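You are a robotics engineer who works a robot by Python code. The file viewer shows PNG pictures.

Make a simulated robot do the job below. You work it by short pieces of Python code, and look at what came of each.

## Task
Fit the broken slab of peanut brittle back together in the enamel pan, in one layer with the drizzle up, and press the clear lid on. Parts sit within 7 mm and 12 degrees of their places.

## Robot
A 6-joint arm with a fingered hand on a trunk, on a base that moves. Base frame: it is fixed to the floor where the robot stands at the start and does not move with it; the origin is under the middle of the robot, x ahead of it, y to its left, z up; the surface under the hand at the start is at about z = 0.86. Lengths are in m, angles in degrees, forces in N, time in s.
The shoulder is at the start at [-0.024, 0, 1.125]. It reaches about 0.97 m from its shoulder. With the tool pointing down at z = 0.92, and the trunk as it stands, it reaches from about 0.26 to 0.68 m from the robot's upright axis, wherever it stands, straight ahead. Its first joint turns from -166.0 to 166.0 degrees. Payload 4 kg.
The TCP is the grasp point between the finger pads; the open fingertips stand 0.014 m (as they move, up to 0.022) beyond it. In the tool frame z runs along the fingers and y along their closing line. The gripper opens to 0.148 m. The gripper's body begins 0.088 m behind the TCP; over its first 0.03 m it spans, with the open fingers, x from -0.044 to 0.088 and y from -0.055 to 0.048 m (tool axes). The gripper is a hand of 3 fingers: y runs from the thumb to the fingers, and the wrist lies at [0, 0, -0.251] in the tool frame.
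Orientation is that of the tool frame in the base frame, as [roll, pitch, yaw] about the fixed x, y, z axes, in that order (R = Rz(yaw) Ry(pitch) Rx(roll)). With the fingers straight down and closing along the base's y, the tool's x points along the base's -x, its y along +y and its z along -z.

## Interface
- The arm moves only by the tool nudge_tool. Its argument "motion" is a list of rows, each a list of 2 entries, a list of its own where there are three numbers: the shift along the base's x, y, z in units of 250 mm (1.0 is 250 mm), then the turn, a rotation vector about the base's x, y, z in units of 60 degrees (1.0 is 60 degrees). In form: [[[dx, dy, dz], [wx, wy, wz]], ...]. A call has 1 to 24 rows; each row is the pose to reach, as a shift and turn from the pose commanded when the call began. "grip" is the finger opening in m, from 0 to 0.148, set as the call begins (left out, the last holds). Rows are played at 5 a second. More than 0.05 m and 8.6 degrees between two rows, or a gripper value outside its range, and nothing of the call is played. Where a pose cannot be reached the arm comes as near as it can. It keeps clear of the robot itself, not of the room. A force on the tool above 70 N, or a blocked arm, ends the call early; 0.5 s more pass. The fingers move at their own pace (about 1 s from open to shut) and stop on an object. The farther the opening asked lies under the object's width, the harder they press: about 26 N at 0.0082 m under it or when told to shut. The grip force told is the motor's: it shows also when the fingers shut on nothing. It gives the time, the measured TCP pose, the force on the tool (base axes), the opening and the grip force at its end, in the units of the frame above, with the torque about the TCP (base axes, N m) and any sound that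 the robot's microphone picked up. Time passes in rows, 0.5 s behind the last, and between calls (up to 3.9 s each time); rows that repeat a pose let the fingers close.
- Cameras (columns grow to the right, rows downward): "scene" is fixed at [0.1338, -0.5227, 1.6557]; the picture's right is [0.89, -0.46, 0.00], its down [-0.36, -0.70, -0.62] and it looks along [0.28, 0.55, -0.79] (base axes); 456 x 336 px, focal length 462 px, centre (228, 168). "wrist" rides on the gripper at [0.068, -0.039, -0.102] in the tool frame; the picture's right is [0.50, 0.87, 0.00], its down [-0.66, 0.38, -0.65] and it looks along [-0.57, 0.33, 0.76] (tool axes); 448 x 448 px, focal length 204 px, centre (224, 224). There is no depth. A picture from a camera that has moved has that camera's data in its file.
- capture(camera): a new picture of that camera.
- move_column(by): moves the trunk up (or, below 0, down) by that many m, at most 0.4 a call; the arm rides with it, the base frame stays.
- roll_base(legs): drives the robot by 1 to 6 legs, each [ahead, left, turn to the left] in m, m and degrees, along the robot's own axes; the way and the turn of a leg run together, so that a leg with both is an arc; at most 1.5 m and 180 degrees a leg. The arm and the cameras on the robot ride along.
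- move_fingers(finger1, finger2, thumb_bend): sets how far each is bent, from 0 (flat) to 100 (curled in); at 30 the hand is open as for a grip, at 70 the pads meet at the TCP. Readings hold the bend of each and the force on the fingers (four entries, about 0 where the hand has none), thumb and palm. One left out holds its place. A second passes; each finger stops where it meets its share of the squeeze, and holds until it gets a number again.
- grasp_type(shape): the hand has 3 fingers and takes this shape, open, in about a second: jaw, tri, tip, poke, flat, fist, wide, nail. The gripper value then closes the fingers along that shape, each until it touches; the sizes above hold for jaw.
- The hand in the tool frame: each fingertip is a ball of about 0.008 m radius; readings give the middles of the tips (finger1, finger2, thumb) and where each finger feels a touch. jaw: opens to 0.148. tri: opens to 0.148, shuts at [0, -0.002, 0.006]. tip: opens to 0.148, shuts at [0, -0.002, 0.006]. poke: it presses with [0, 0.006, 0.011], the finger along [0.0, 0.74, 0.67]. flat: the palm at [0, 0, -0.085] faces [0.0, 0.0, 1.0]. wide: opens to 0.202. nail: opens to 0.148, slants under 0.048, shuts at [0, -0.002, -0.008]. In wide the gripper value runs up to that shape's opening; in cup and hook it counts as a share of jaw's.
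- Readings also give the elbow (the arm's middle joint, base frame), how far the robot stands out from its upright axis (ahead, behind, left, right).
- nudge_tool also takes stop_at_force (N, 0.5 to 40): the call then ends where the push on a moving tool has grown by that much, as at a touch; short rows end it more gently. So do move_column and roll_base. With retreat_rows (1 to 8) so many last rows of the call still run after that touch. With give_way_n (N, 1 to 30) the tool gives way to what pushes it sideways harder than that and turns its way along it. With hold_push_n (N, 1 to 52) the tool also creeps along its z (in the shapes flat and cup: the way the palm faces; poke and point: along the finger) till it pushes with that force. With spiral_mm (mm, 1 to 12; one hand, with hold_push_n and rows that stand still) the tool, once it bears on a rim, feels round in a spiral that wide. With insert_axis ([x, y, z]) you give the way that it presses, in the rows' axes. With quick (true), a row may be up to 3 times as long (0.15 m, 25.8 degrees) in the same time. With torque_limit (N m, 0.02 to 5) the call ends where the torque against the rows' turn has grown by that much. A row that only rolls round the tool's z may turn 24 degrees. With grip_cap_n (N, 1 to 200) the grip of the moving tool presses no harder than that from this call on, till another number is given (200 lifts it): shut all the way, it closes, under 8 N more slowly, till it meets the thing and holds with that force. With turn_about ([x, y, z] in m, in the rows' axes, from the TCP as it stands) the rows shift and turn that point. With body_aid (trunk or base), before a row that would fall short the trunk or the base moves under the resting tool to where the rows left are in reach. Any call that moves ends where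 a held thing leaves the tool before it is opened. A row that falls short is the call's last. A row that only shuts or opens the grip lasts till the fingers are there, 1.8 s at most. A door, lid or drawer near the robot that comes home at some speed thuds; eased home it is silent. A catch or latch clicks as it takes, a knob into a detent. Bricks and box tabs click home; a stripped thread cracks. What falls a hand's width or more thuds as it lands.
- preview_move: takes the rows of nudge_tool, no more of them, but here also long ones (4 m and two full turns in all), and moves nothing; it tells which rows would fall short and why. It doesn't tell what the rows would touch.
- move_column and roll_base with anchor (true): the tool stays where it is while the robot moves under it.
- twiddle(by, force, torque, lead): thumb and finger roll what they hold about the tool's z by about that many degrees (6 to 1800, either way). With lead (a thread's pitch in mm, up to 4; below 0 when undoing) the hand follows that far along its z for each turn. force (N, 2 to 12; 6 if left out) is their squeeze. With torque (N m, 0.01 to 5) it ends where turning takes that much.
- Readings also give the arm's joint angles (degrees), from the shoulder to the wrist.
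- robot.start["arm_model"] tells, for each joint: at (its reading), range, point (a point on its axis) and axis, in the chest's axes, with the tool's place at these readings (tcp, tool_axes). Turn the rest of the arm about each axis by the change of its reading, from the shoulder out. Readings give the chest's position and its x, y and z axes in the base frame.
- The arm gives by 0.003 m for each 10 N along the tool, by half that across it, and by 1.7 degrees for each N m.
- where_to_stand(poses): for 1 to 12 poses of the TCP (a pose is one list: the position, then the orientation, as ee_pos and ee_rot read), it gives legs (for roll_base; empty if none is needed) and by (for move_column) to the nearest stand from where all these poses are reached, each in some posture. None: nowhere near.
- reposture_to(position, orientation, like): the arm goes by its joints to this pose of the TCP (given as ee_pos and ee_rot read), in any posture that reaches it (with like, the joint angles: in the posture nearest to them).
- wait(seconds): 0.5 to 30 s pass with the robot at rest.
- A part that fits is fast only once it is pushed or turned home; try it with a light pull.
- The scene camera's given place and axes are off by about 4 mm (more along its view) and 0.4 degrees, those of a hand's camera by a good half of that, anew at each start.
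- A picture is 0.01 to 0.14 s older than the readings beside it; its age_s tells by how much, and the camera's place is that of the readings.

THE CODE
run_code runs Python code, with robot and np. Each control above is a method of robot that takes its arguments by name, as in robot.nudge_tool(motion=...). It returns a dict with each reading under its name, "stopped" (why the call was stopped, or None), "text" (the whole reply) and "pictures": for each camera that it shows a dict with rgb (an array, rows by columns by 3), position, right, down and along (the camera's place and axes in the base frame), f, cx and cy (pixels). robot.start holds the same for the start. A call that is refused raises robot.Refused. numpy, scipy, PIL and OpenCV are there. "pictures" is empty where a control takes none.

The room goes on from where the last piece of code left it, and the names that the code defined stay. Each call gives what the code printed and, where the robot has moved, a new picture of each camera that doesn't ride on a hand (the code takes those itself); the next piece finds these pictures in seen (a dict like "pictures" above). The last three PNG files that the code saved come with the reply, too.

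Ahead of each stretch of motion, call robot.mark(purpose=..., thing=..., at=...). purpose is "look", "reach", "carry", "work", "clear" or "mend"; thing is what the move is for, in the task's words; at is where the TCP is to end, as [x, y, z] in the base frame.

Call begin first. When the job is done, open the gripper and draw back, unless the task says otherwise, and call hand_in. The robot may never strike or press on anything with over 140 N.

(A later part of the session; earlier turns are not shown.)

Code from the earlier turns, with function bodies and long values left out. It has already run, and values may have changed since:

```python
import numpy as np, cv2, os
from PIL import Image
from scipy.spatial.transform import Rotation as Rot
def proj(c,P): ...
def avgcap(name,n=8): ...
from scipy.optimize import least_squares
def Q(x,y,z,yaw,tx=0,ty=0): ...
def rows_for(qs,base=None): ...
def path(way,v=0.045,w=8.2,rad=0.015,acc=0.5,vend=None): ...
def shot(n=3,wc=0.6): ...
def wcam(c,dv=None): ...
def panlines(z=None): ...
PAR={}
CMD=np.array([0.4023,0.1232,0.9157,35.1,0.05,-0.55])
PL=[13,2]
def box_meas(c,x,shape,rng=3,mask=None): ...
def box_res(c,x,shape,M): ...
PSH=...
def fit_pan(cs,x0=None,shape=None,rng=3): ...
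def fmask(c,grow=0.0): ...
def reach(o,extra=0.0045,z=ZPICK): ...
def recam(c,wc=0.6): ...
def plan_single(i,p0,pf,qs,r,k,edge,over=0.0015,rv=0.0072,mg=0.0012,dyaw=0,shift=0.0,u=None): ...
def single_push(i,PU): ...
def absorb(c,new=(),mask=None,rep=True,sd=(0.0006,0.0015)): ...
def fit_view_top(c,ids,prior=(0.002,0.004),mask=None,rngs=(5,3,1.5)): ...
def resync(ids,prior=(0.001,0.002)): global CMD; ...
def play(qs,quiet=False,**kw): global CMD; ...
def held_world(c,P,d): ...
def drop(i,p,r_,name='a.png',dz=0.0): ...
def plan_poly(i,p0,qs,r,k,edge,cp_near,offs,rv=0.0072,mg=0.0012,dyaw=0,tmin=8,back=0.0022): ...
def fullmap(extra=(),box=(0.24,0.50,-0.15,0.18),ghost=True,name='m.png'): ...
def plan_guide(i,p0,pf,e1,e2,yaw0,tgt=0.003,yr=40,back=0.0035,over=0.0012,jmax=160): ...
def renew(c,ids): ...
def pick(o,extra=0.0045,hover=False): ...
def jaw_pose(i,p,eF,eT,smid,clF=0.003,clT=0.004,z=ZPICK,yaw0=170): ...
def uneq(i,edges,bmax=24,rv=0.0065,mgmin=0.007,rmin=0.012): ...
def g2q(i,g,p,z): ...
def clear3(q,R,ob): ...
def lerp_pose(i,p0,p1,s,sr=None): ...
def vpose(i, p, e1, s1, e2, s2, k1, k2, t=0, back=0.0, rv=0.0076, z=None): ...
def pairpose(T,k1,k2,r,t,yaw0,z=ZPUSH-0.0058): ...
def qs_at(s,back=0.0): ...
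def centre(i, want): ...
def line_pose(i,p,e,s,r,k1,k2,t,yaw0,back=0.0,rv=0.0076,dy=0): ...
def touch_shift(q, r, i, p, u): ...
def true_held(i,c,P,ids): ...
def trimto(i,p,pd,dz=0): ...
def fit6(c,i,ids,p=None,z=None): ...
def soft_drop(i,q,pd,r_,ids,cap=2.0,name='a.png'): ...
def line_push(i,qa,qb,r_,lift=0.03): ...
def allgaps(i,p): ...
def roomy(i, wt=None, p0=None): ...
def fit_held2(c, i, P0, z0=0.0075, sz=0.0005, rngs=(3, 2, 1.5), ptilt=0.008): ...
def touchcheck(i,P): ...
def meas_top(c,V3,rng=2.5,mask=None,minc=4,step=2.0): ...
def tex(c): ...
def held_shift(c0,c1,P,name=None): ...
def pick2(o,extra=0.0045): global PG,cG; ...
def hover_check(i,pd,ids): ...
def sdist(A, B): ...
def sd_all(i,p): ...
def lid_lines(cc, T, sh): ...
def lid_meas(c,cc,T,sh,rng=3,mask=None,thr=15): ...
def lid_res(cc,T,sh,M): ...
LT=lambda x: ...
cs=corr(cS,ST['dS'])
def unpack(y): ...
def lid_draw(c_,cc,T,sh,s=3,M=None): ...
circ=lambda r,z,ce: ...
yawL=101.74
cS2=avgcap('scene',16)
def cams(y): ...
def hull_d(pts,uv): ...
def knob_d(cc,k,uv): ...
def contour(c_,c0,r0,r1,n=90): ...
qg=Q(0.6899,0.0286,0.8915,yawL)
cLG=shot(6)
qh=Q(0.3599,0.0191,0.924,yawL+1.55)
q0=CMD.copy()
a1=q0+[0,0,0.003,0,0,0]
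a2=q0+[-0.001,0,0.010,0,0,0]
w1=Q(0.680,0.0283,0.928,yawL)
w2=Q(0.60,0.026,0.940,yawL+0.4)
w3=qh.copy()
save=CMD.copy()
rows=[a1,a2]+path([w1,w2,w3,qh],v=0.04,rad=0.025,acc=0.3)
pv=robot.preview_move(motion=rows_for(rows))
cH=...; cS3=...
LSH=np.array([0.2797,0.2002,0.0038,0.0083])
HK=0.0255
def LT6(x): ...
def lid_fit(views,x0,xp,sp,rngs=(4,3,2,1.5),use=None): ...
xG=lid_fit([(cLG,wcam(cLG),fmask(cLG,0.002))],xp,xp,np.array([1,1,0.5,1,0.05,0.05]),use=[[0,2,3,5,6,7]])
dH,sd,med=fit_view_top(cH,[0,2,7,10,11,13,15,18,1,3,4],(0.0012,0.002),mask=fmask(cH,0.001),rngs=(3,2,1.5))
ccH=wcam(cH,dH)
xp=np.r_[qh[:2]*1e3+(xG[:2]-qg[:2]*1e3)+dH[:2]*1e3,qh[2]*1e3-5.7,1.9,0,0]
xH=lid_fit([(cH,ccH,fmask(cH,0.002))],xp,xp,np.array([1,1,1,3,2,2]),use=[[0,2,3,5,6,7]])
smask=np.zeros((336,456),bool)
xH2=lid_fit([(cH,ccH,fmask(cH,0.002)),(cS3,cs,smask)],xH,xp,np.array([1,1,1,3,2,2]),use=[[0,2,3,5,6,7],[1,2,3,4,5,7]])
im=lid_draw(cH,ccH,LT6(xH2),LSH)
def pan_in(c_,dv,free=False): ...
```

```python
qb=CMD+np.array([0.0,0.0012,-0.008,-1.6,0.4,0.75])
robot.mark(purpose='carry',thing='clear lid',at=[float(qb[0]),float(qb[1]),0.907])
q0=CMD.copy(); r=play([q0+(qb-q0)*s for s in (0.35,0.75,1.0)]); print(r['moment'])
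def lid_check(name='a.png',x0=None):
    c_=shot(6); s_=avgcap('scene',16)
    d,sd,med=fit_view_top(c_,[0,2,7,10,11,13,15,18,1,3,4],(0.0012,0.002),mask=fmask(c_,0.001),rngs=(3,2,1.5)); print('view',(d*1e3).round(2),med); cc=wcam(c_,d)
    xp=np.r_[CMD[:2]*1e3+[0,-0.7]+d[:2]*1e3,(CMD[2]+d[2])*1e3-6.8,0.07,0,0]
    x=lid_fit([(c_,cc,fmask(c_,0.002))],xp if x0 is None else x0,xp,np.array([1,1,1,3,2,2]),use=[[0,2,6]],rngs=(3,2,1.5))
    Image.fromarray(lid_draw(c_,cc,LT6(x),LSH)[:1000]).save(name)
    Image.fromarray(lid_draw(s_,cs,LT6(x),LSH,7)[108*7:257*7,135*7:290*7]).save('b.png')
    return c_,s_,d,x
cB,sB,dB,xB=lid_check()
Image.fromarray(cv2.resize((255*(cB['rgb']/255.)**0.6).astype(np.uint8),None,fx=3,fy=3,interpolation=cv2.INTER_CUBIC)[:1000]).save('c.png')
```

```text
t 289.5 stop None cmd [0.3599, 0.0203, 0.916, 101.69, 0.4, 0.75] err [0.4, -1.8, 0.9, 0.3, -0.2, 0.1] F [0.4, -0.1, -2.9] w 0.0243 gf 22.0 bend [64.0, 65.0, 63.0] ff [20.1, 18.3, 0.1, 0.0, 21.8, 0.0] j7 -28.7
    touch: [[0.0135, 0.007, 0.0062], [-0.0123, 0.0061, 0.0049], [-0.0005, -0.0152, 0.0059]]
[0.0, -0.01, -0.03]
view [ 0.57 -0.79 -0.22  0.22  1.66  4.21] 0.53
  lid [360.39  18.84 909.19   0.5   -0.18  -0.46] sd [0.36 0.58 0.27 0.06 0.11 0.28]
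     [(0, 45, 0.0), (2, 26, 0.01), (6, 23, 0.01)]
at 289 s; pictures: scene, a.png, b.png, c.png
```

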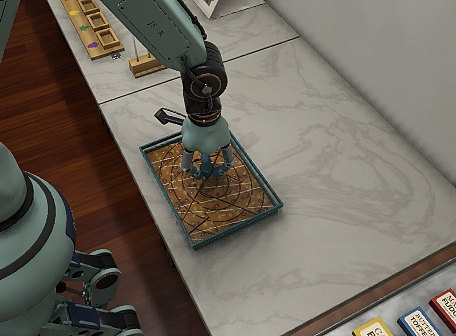

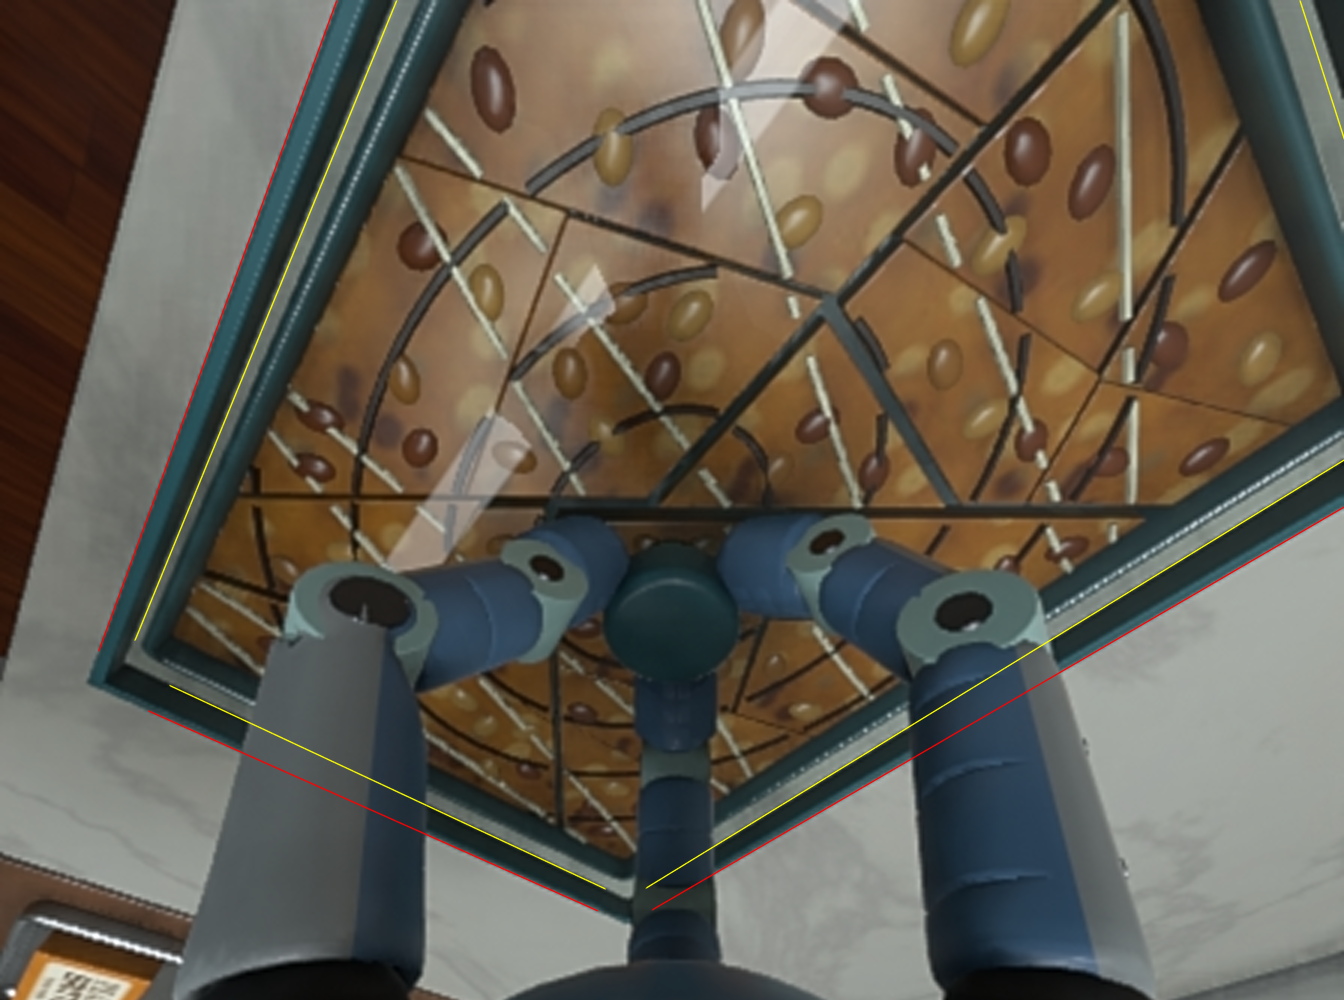

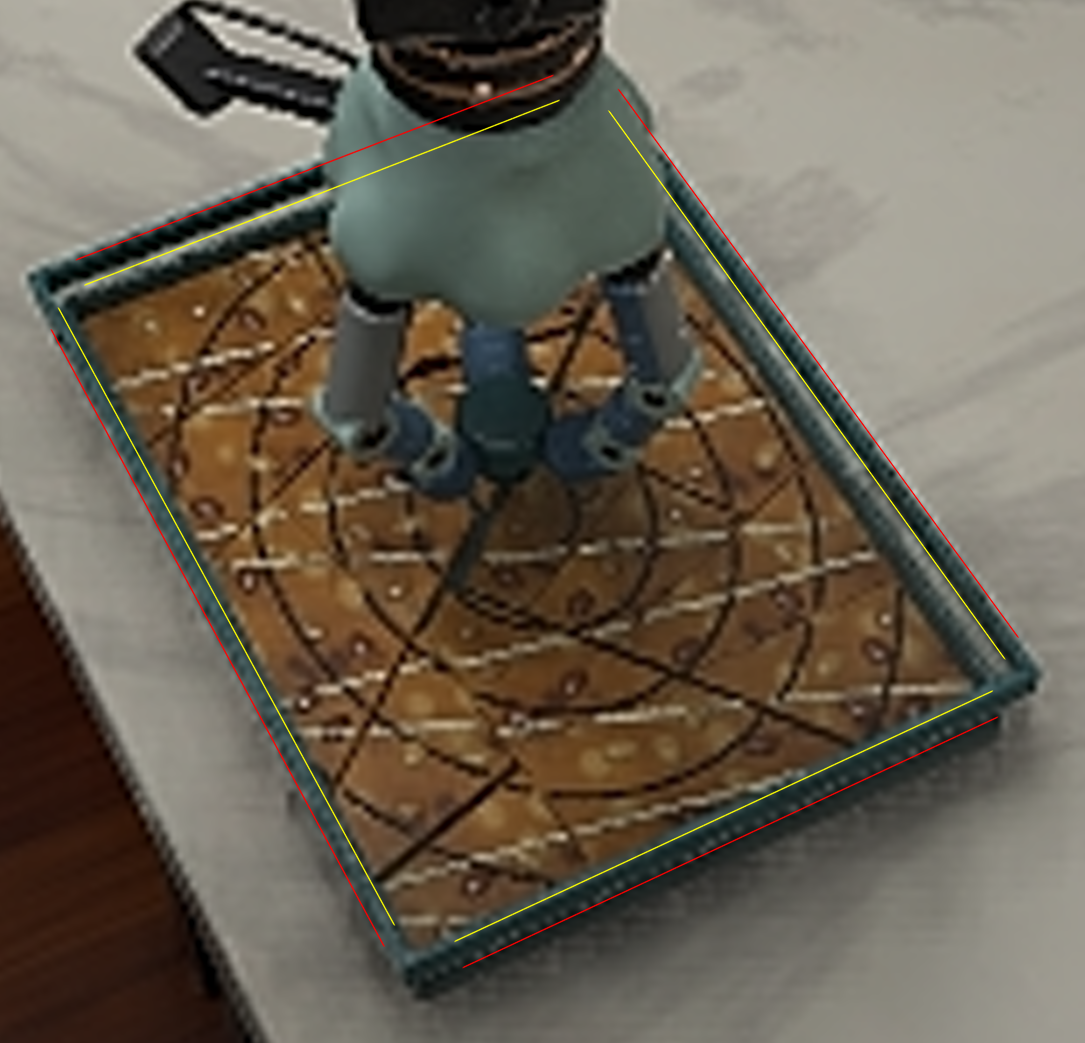

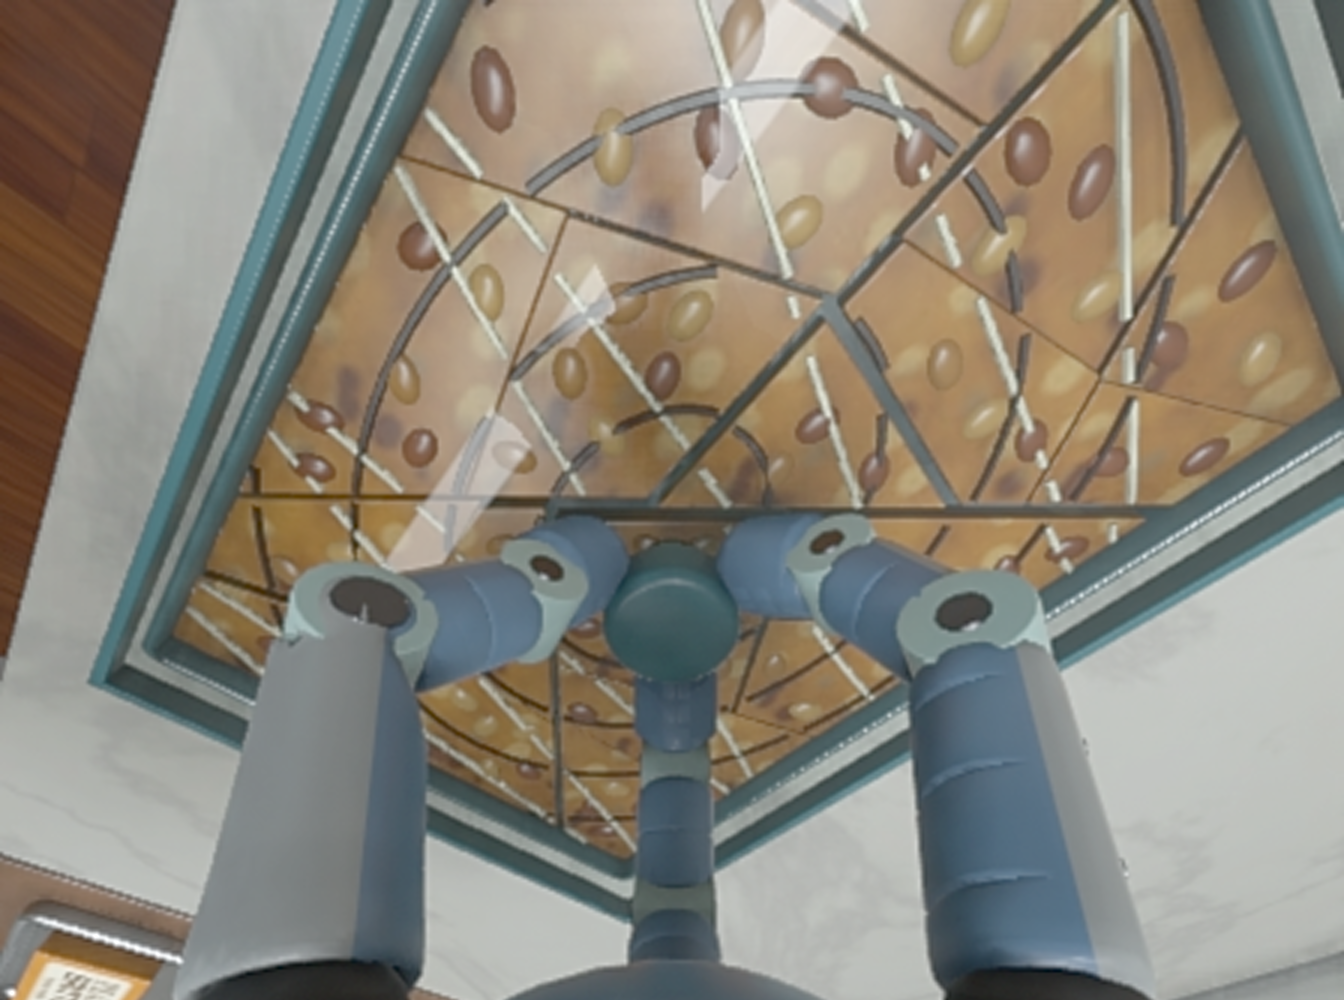

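```python
pB=pan_in(cB,dB,True)
q1=CMD+np.array([0.0001,0.0002,-0.001,-0.45,0.15,0.35])
qs=[q1]+[q1+[0,0,-d,0,0,0] for d in np.arange(0.001,0.0121,0.001)]
r=play(qs,stop_at_force=5.0); print(r['text'][:900])
if r['stopped']: CMD[2]=r['ee_pos'][2]
cC,sC,dC,xC=lid_check()
```

```text
pan [360.76  18.69] 0.11 [272.6 192.6] [(0, 40, -0.02), (1, 25, -0.04), (2, 9, 0.05), (3, 20, 0.05)]
t 292.1 stop stopped in row 11: the force on the tool changed by as much as was asked; the commanded pose now lies on the row's line, as far along as the tool got cmd [0.36, 0.0205, 0.903, 101.24, 0.55, 1.1] err [0.6, -0.9, 4.3, 0.3, -0.2, -0.4] F [0.1, 1.1, -0.1] w 0.0247 gf 22.2 bend [64.0, 65.0, 63.0] ff [20.3, 18.9, 0.0, 0.0, 22.6, 0.1] j7 -28.3
    touch: [[0.0126, 0.0076, 0.0055], [-0.0125, 0.0064, 0.0045], [-0.0005, -0.0149, 0.0055]]
time: 292.1
ee_pos: [0.3606, 0.0196, 0.9073]
ee_rot: [-179.4, -0.5, 101.5]
force: [0.1, 1.1, -0.1]
moment: [-0.01, 0.05, 0.01]
width: 0.0247
grasp_force: 22.2
shape: jaw
bend: [64.0, 65.0, 63.0]
finger forces: [20.3, 18.9, 0.0, 0.0, 22.6, 0.1]
fingertips: [[0.0157, 0.01, 0.0055], [-0.0166, 0.0102, 0.005], [0.0002, -0.02, 0.0059]]
touch: [[0.0126, 0.0076, 0.0055], [-0.0125, 0.0064, 0.0045], [-0.0005, -0.0149, 0.0055]]
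joint angles: [13.5, 18.9, 0.0, 125.1, 3.8, 29.5, -28.3]
elbow: [0.1742, 0.0744, 1.4405]
joints allow a turn about the tool's z of: [200.0, -140.0]
trunk travel left (down, up): [-0.275, 0.042]
robot x, y, heading: [-0.0004, 0.1095, 0.1]
stands out: [0.42, 0.278, 0.351, 0.26]
chest position: [-0.0545, 0.1099, 1.1293]
chest axes: [[0.9912, 0.0, -0.1322], [0.0, 1.0, 0.0], [0.1322, 0.0, 0.9912]]
stopped in row 11: the force on the tool changed by as much as was asked; the comma
view [ 0.49 -0.59  0.28 -2.73  0.12  3.36] 0.53
  lid [360.6   18.85 901.26  -0.32  -0.03   0.15] sd [0.36 0.6  0.28 0.06 0.11 0.27]
     [(0, 45, 0.01), (2, 26, -0.0), (6, 24, 0.01)]
at 292 s; pictures: scene, a.png, b.png
```

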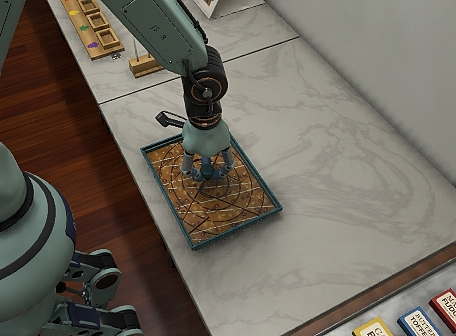

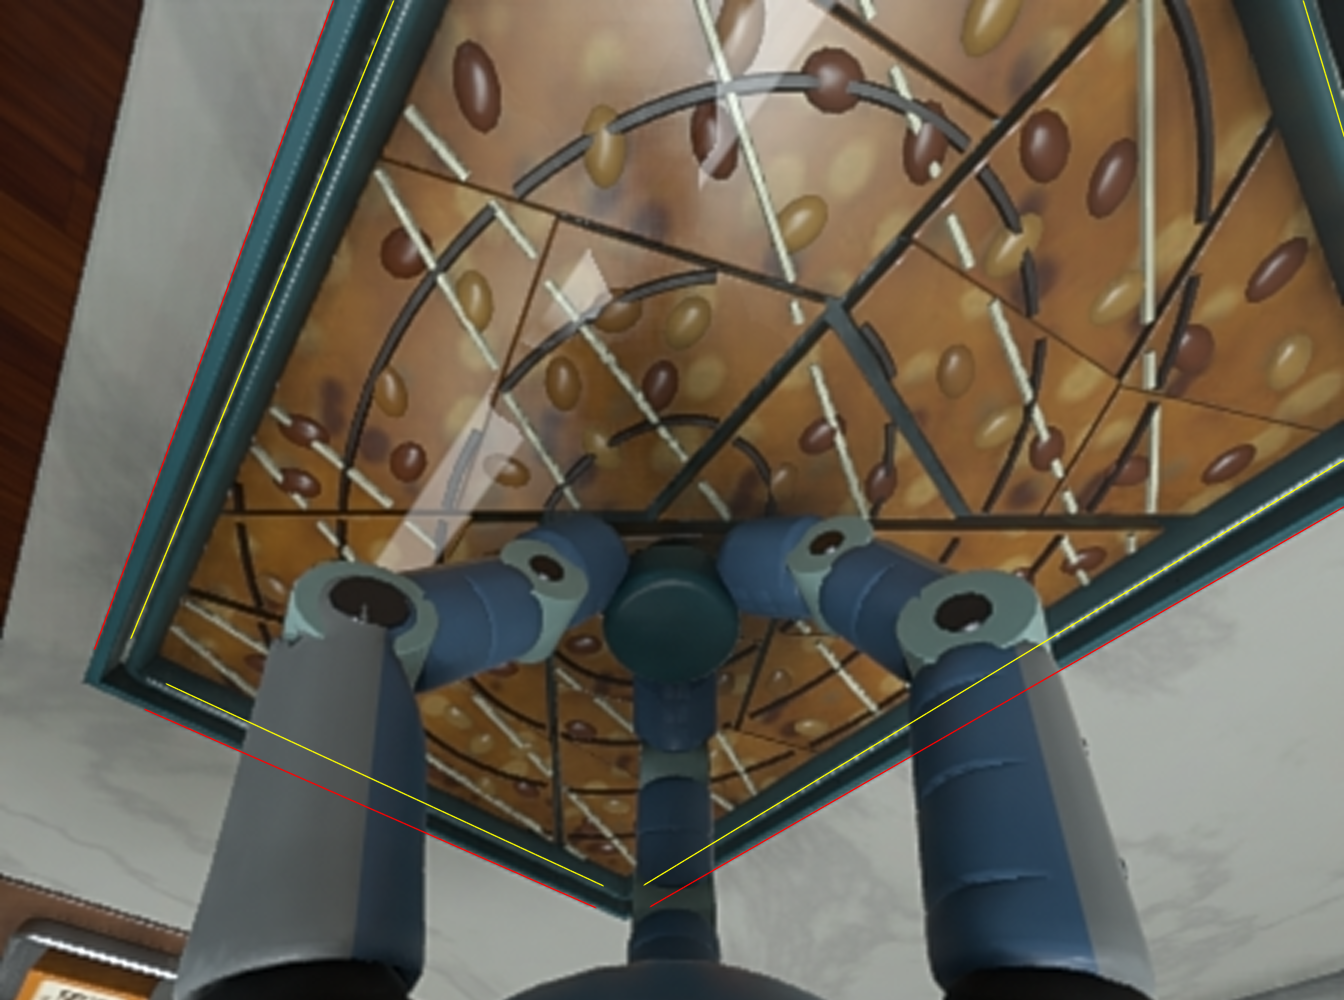

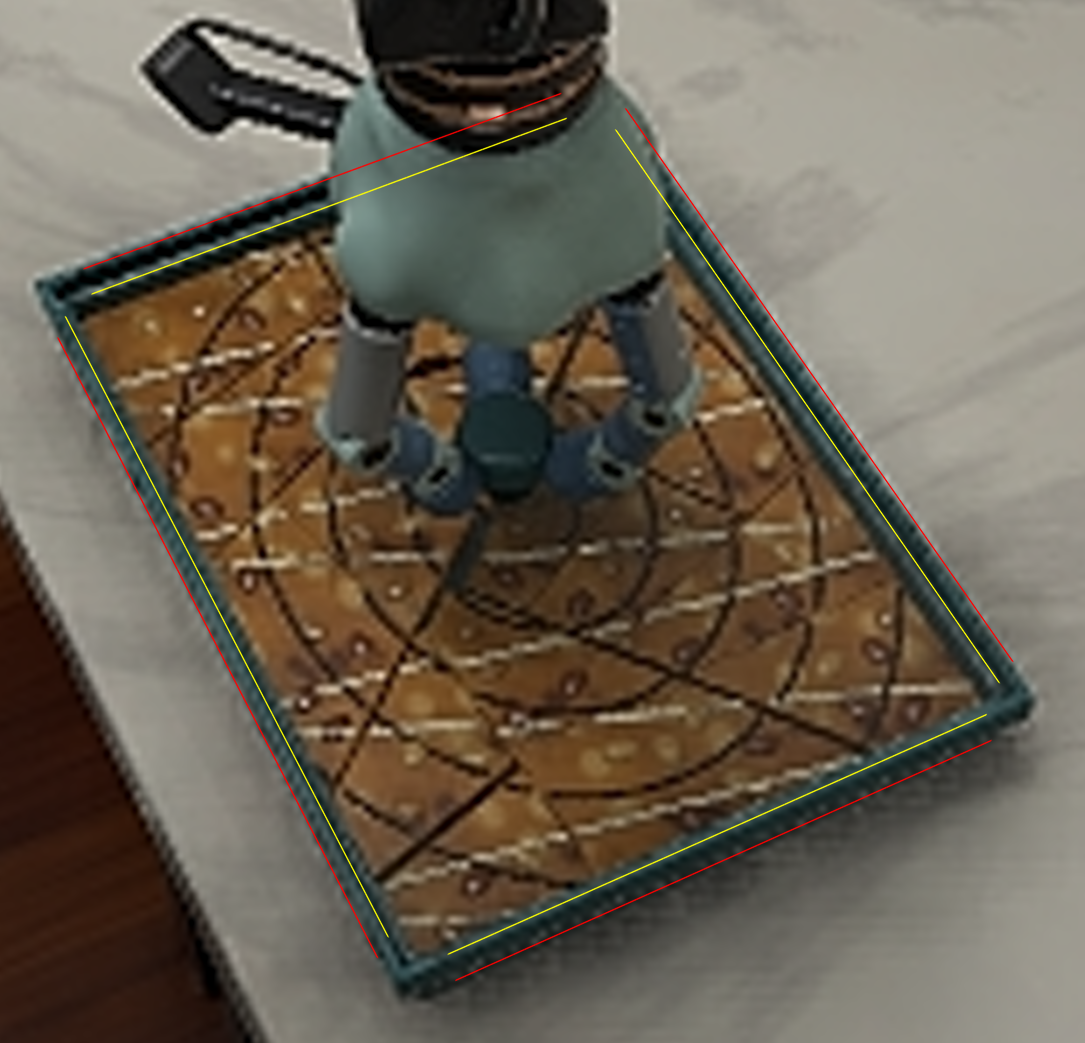

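```python
robot.mark(purpose='work',thing='clear lid',at=[0.3605,0.0195,0.906])
r=robot.nudge_tool(motion=[[[0,0,0],[0,0,0]]]*7,hold_push_n=22); LAST=r; print(r['text'][:1500])
CMD[2]=r['ee_pos'][2]
cD,sD,dD,xD=lid_check()
```

```text
time: 293.7
ee_pos: [0.3598, 0.0196, 0.9069]
ee_rot: [-179.5, -0.4, 101.5]
force: [0.3, -1.0, 19.6]
mean force: [0.41, -0.64, 16.15]
moment: [-0.02, 0.02, -0.01]
width: 0.0253
grasp_force: 21.5
shape: jaw
bend: [64.0, 65.0, 63.0]
finger forces: [25.0, 24.1, 0.0, 0.0, 26.2, 0.1]
fingertips: [[0.0164, 0.0109, 0.0058], [-0.0166, 0.0102, 0.005], [0.0008, -0.0204, 0.0055]]
touch: [[0.013, 0.0063, 0.006], [-0.0121, 0.008, 0.0051], [-0.0003, -0.0152, 0.0057]]
joint angles: [13.5, 19.1, 0.0, 125.3, 3.8, 29.0, -28.3]
elbow: [0.1711, 0.0727, 1.4437]
joints allow a turn about the tool's z of: [200.0, -140.0]
trunk travel left (down, up): [-0.275, 0.042]
robot x, y, heading: [-0.0004, 0.1095, 0.1]
stands out: [0.418, 0.278, 0.351, 0.26]
chest position: [-0.0548, 0.1091, 1.129]
chest axes: [[0.9913, 0.0, -0.1315], [0.0, 1.0, -0.0001], [0.1315, 0.0001, 0.9913]]
view [-0.34 -0.4  -0.88 -4.41 -3.48  3.61] 0.51
  lid [360.61  18.76 901.1   -0.3   -0.06   0.15] sd [0.38 0.63 0.29 0.07 0.11 0.29]
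     [(0, 45, -0.02), (2, 25, 0.0), (6, 24, 0.03)]
at 294 s; pictures: scene, a.png, b.png
```

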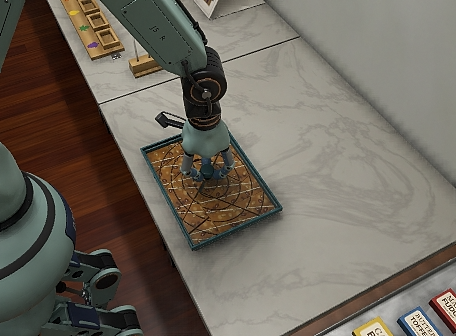

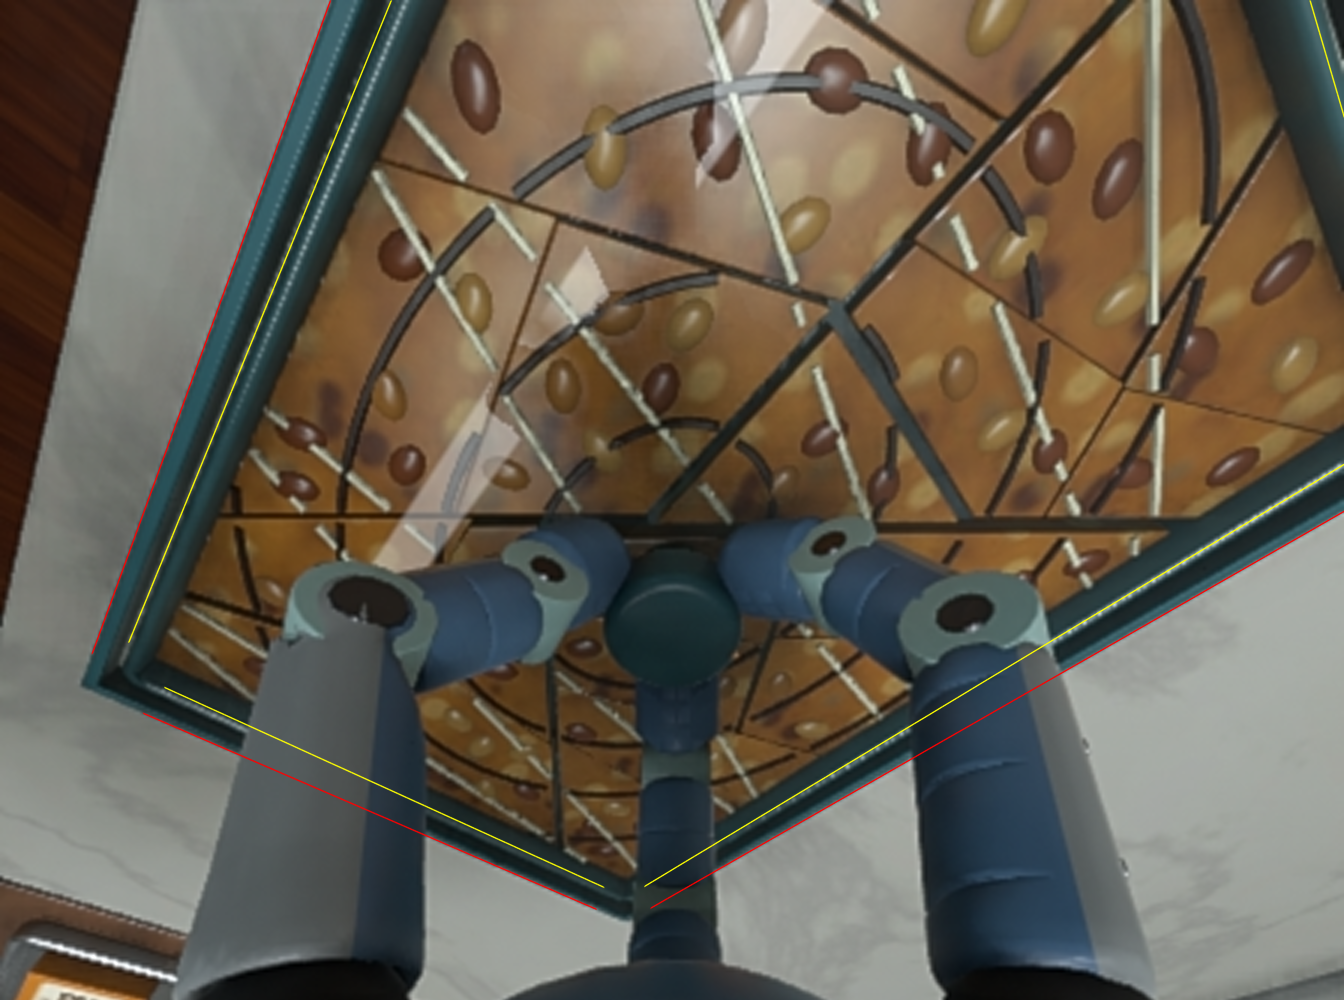

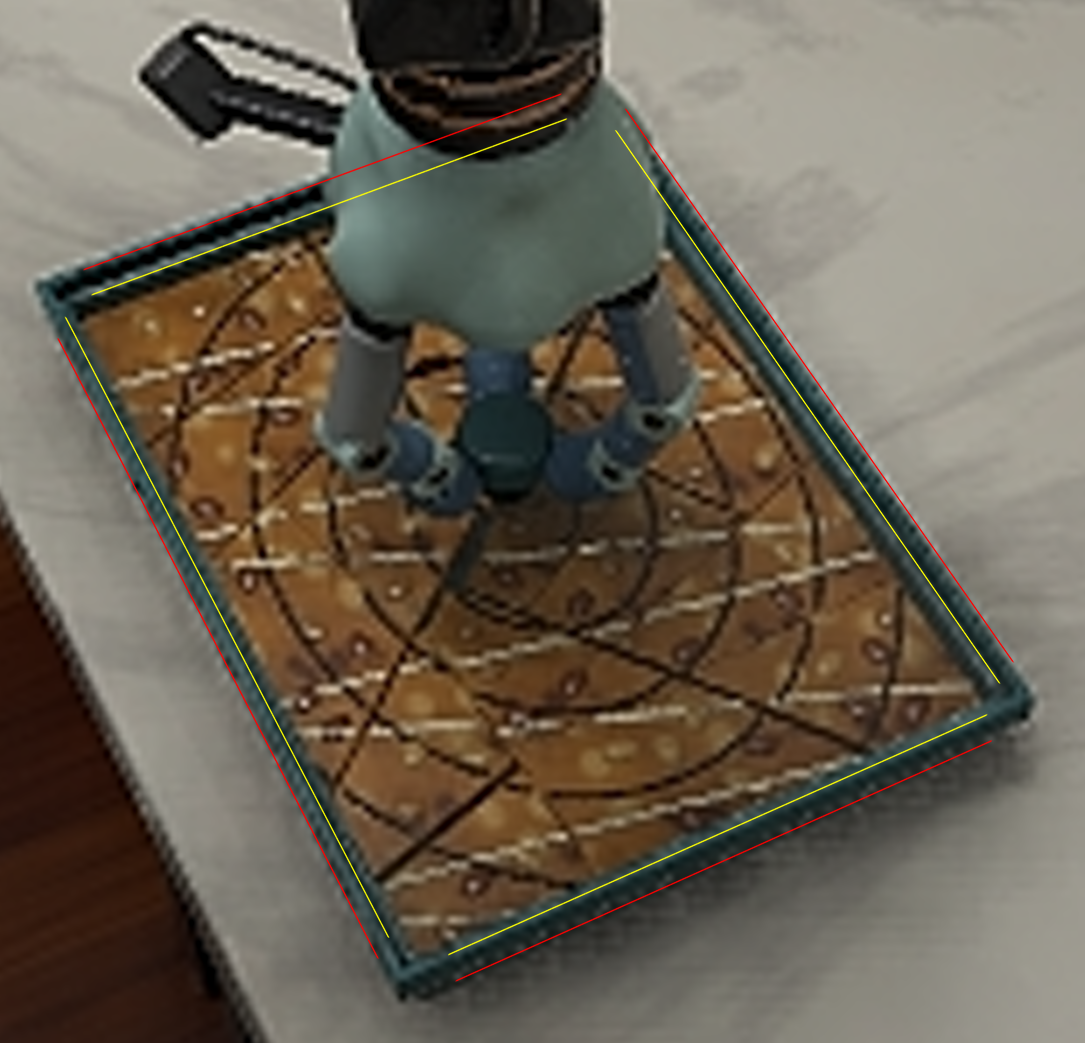

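```python
def zrows(ds): return [[[0,0,d/250.],[0,0,0]] for d in ds]
def say(r): print({k:r.get(k) for k in ('time','ee_pos','force','mean force','moment','stopped','sound','width','finger forces')}); print([l for l in r['text'].split('\n') if 'ound' in l or 'click' in l])
r=robot.nudge_tool(motion=zrows([2.5,5,6.6,6.6,6.6,6.6])); LAST=r; say(r)
```

```text
{'time': 295.0, 'ee_pos': [0.3607, 0.0194, 0.9081], 'force': [-0.4, -0.1, 3.0], 'mean force': [0.03, 0.08, 3.3], 'moment': [0.02, 0.02, -0.03], 'stopped': None, 'sound': None, 'width': 0.025, 'finger forces': [22.9, 21.5, 0.0, 0.0, 23.6, 0.0]}
[]
at 295 s; pictures: scene
```

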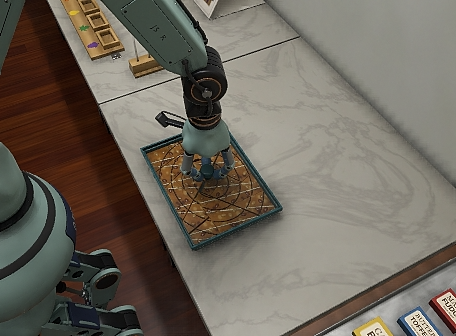

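```python
sBefore=avgcap('scene',16)
r=robot.nudge_tool(motion=zrows([1.7,3.4,3.4,3.4,3.4,3.4])); LAST=r; say(r)
CMD[2]=r['ee_pos'][2]
cE,sE,dE,xE=lid_check()
```

```text
{'time': 296.3, 'ee_pos': [0.3591, 0.0206, 0.9082], 'force': [0.5, 0.5, -2.5], 'mean force': [0.14, 0.03, -2.15], 'moment': [-0.01, -0.01, -0.02], 'stopped': None, 'sound': None, 'width': 0.0248, 'finger forces': [22.0, 20.6, 0.1, 0.0, 22.6, 0.0]}
[]
view [ 0.09 -0.9  -0.17 -1.59 -1.69  3.57] 0.55
  lid [360.64  18.68 901.65  -0.32   0.15  -0.03] sd [0.37 0.6  0.29 0.06 0.11 0.28]
     [(0, 45, 0.0), (2, 25, 0.0), (6, 24, 0.01)]
at 296 s; pictures: scene, a.png, b.png
```

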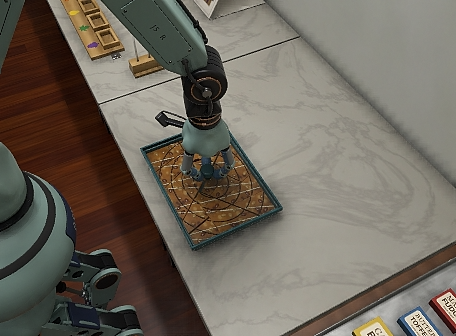

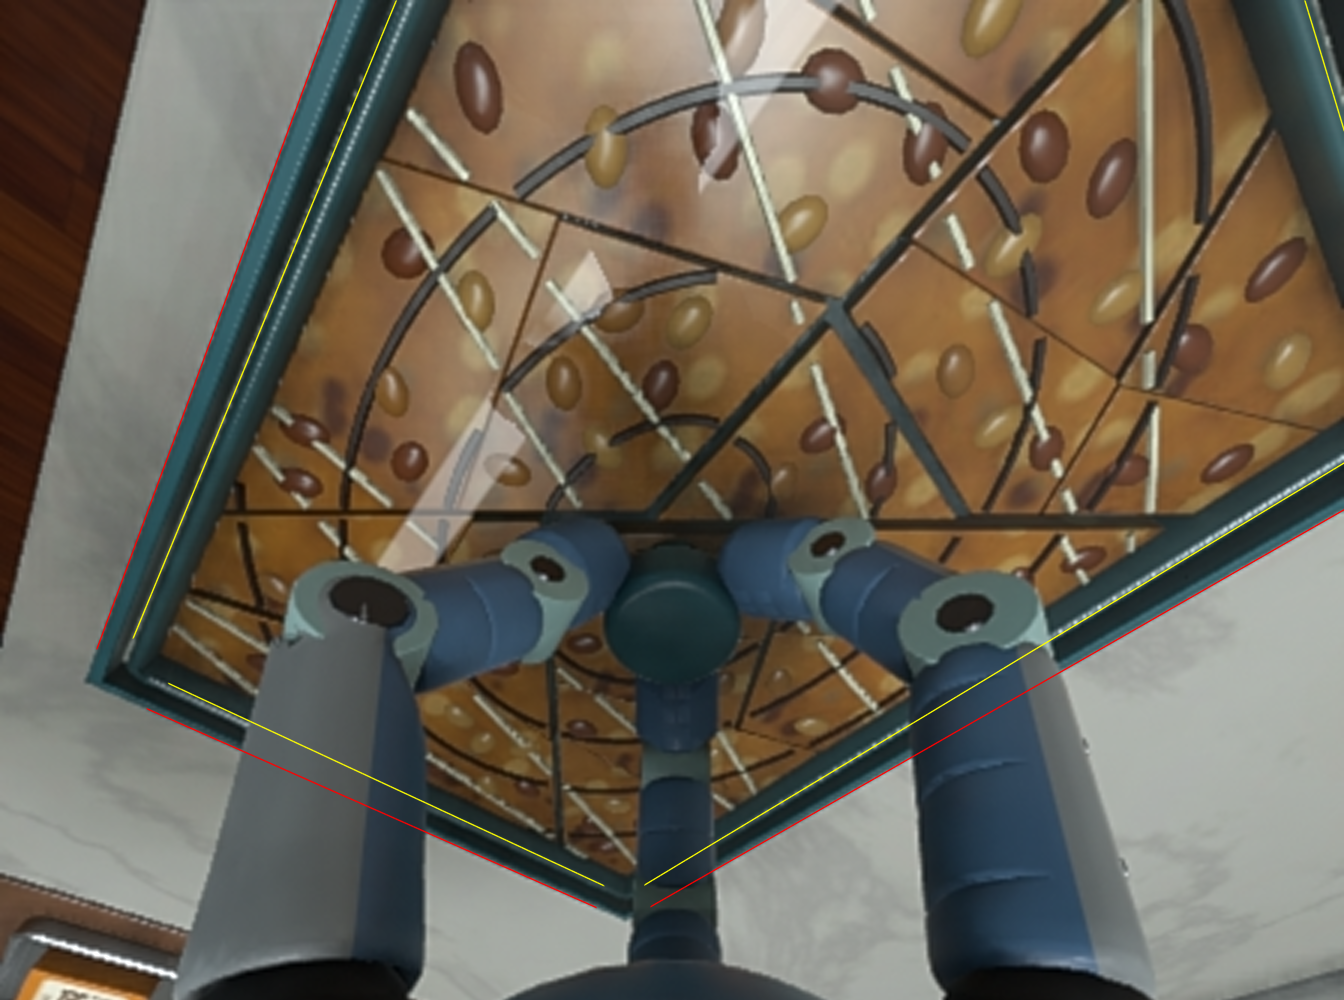

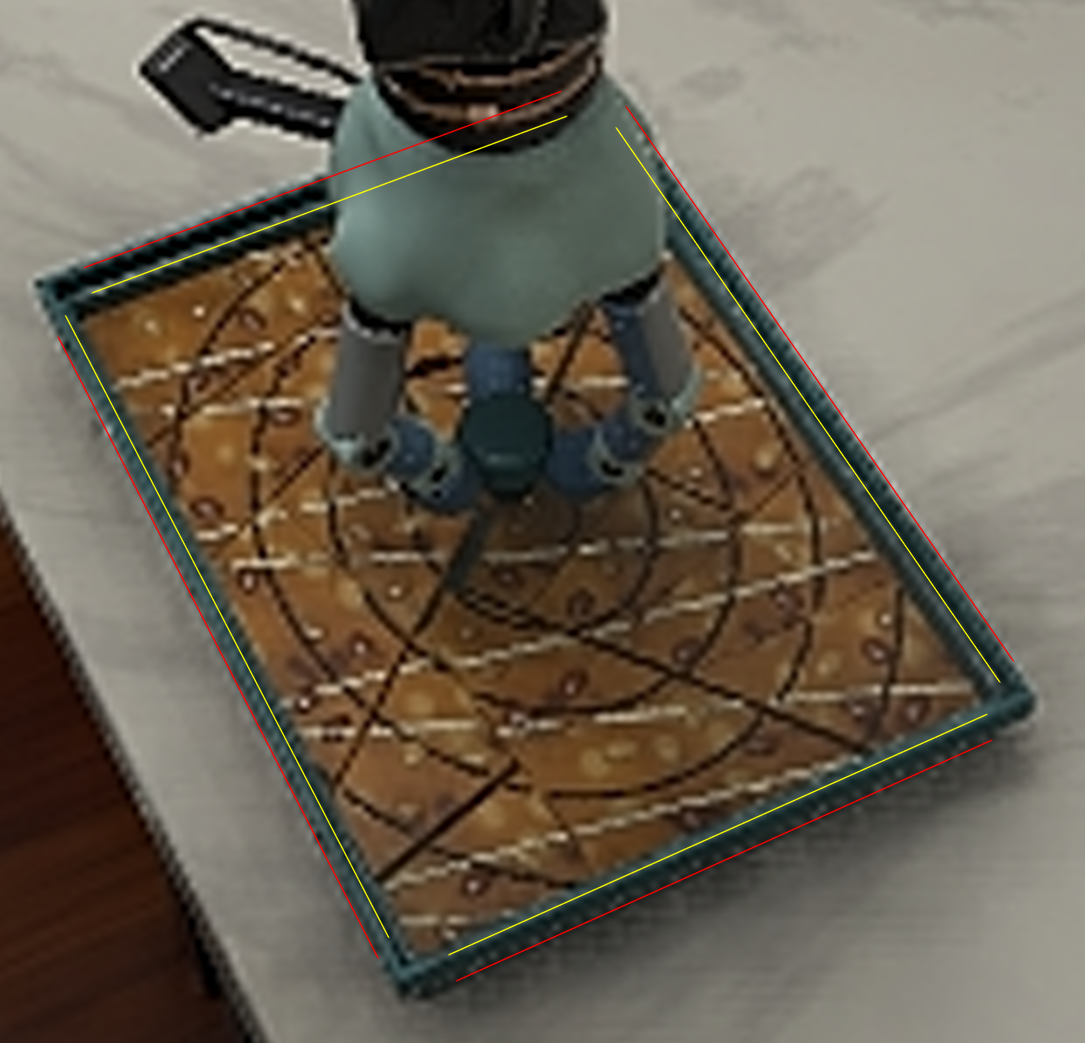

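```python
robot.mark(purpose='mend',thing='clear lid',at=[0.3602,0.0197,0.920])
q0=CMD.copy(); q1=q0+np.array([0,0.0001,0.012,0.35,-0.1,0])
r=play([q0+[0,0,0.003,0,0,0],q0+(q1-q0)*0.7,q1,q1,q1],grip_cap_n=30); say(r)
cF,sF,dF,xF=lid_check(); pF=pan_in(cF,dF,True)
```

```text
t 297.4 stop None cmd [0.36, 0.0206, 0.9202, 101.59, 0.45, 1.1] err [-0.4, -0.9, 0.8, -0.1, -0.2, -0.3] F [0.0, -0.3, -1.3] w 0.0247 gf 25.5 bend [64.0, 65.0, 63.0] ff [23.9, 23.5, 0.0, 0.1, 24.9, 0.1] j7 -28.0
    touch: [[0.0135, 0.0068, 0.0067], [-0.0121, 0.0078, 0.0053], [-0.0002, -0.0151, 0.0062]]
{'time': 297.4, 'ee_pos': [0.3596, 0.0197, 0.921], 'force': [0.0, -0.3, -1.3], 'mean force': [0.15, -0.46, -2.37], 'moment': [0.01, 0.03, 0.03], 'stopped': None, 'sound': None, 'width': 0.0247, 'finger forces': [23.9, 23.5, 0.0, 0.1, 24.9, 0.1]}
[]
view [ 0.4  -0.13  0.13  0.24 -0.87 -0.03] 0.56
  lid [360.72  19.56 913.74  -0.38   0.01   0.16] sd [0.37 0.6  0.28 0.07 0.11 0.28]
     [(0, 45, -0.01), (2, 25, -0.01), (6, 24, 0.02)]
  pan [360.63  18.8 ] 0.09 [272.3 192.3] [(0, 40, 0.02), (1, 23, 0.09), (2, 16, -0.01), (3, 20, -0.13)]
at 297 s; pictures: scene, a.png, b.png
```

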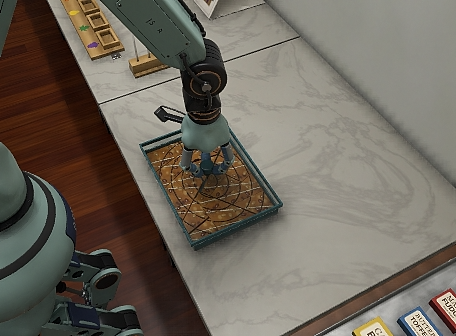

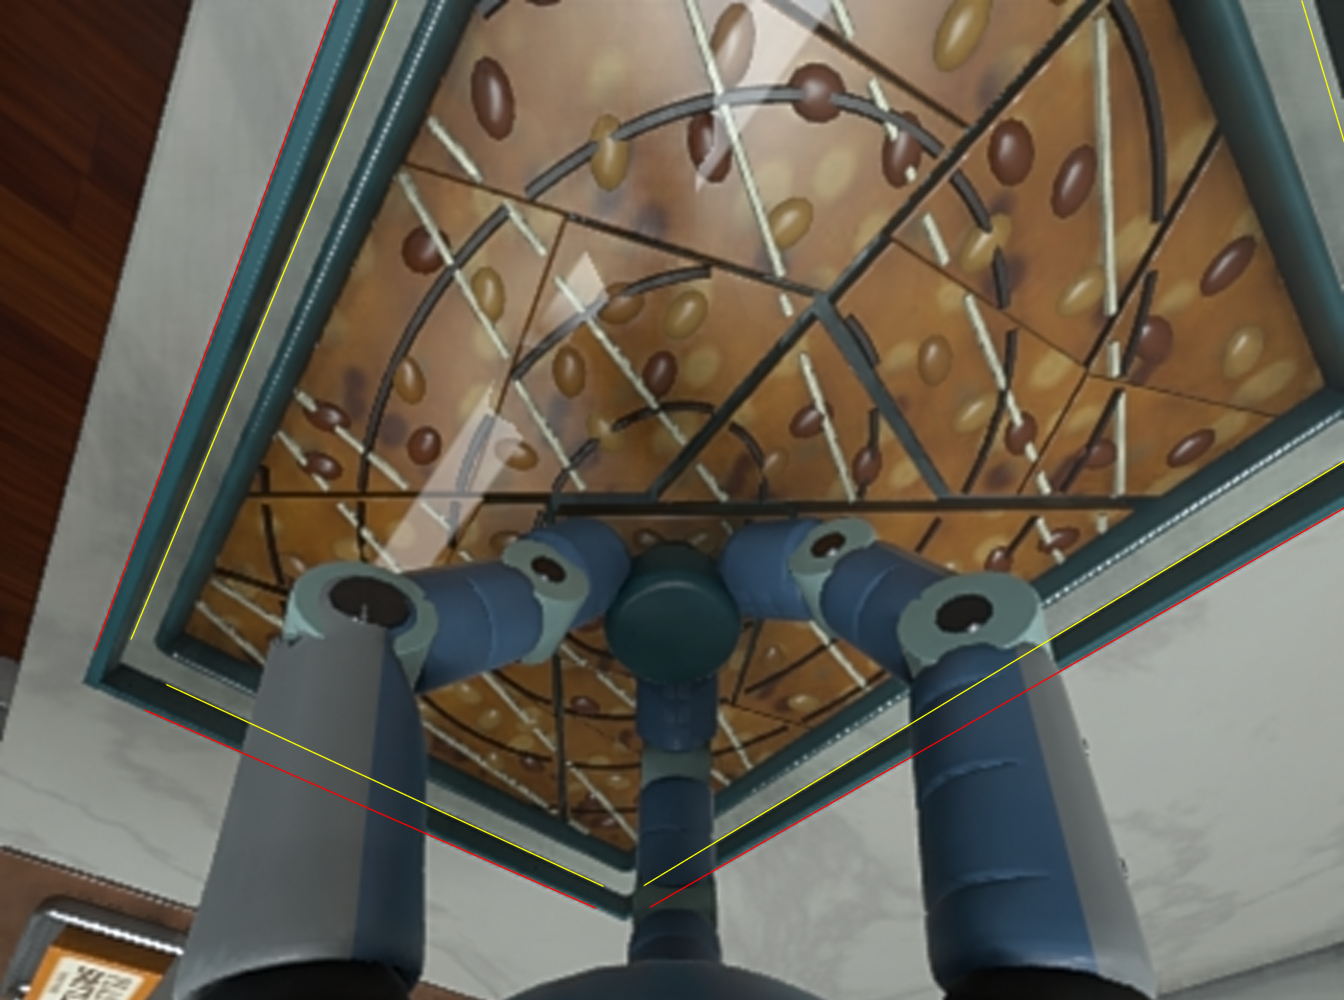

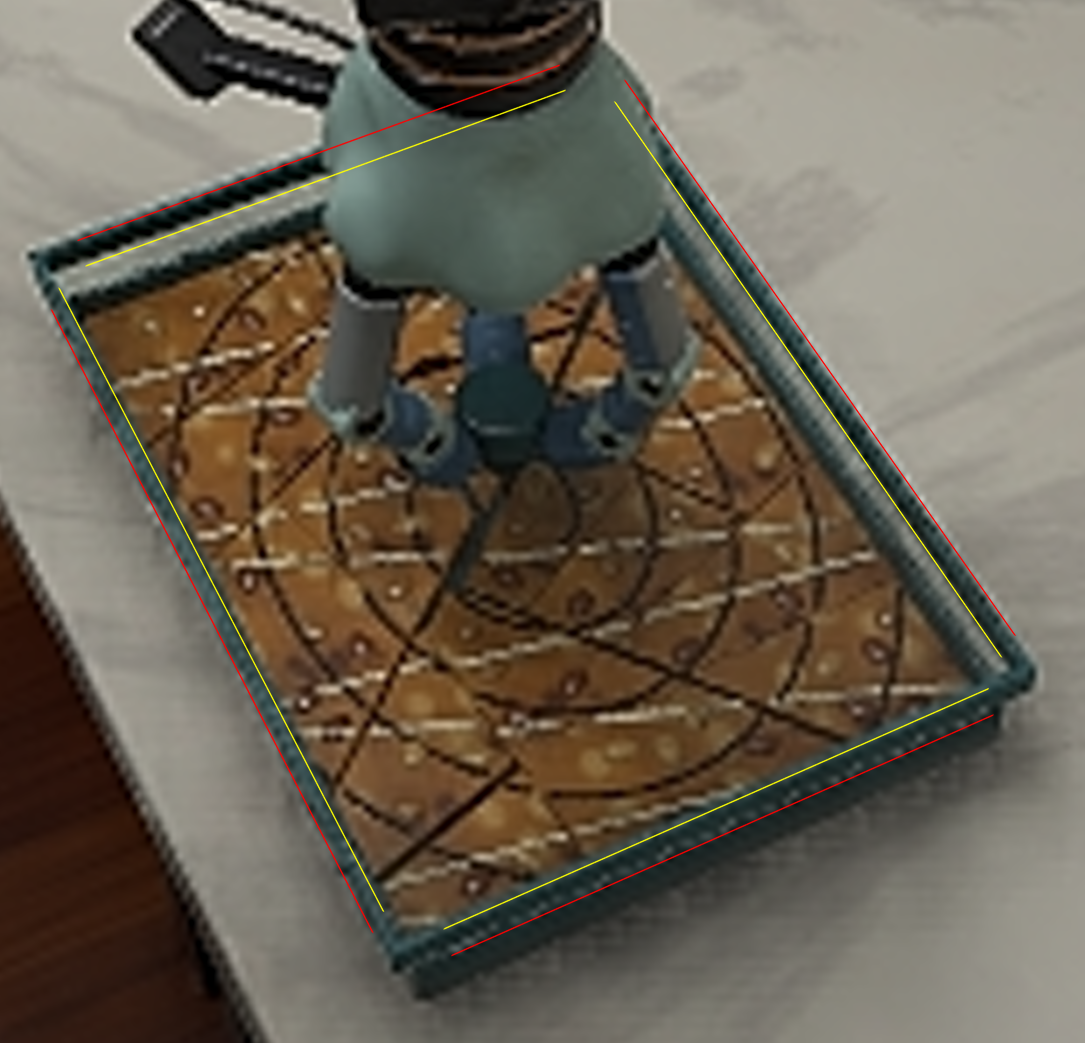

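```python
robot.mark(purpose='work',thing='clear lid',at=[0.360,0.020,0.906])
q1=CMD+np.array([0,-0.0005,-0.003,0.55,0,-0.05])
qs=[q1]+[q1+[0,0,-d,0,0,0] for d in (0.002,0.004,0.006,0.008,0.0095,0.011,0.0125,0.014)]
r=play(qs,stop_at_force=5.0); say(r)
if r['stopped']: CMD[2]=r['ee_pos'][2]
cG1,sG1,dG1,xG1=lid_check()
if xG1[2]<902.2:
    r=robot.nudge_tool(motion=[[[0,0,0],[0,0,0]]]*10,hold_push_n=40); LAST=r; say(r); CMD[2]=r['ee_pos'][2]
    cG2,sG2,dG2,xG2=lid_check()
```

```text
t 299.8 stop stopped in row 9: the force on the tool changed by as much as was asked; the commanded pose now lies on the row's line, as far along as the tool got cmd [0.36, 0.0201, 0.9032, 102.14, 0.45, 1.05] err [-0.6, -0.2, 4.5, -0.1, -0.2, -0.4] F [-0.1, -1.5, -0.5] w 0.0248 gf 25.8 bend [64.0, 65.0, 63.0] ff [24.3, 23.9, 0.1, 0.1, 25.3, 0.0] j7 -28.8
    touch: [[0.0124, 0.0061, 0.0061], [-0.0117, 0.0076, 0.0042], [-0.0001, -0.015, 0.006]]
{'time': 299.8, 'ee_pos': [0.3594, 0.0199, 0.9077], 'force': [-0.1, -1.5, -0.5], 'mean force': None, 'moment': [0.02, -0.01, -0.01], 'stopped': "stopped in row 9: the force on the tool changed by as much as was asked; the commanded pose now lies on the row's line, as far along as the tool got", 'sound': None, 'width': 0.0248, 'finger forces': [24.3, 23.9, 0.1, 0.1, 25.3, 0.0]}
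[]
view [ 0.42 -0.23 -0.04 -2.05 -0.96 -0.76] 0.5
  lid [360.83  18.77 901.32   0.06  -0.05   0.13] sd [0.29 0.61 0.23 0.07 0.11 0.22]
     [(0, 45, 0.01), (2, 25, -0.0), (6, 25, 0.01)]
{'time': 301.9, 'ee_pos': [0.3601, 0.0196, 0.9042], 'force': [-0.7, -0.5, 37.8], 'mean force': [-0.71, -0.49, 30.46], 'moment': [-0.03, 0.03, -0.02], 'stopped': None, 'sound': None, 'width': 0.0268, 'finger forces': [31.6, 31.8, 0.0, 0.1, 33.8, 0.1]}
[]
view [-0.48 -0.15 -0.38 -4.94 -7.52 -1.13] 0.51
  lid [360.19  20.66 899.27   0.38  -0.99  -0.14] sd [0.3  0.79 0.27 0.08 0.15 0.22]
     [(0, 44, -0.02), (2, 25, 0.02), (6, 24, -0.01)]
at 302 s; pictures: scene, a.png, b.png
```

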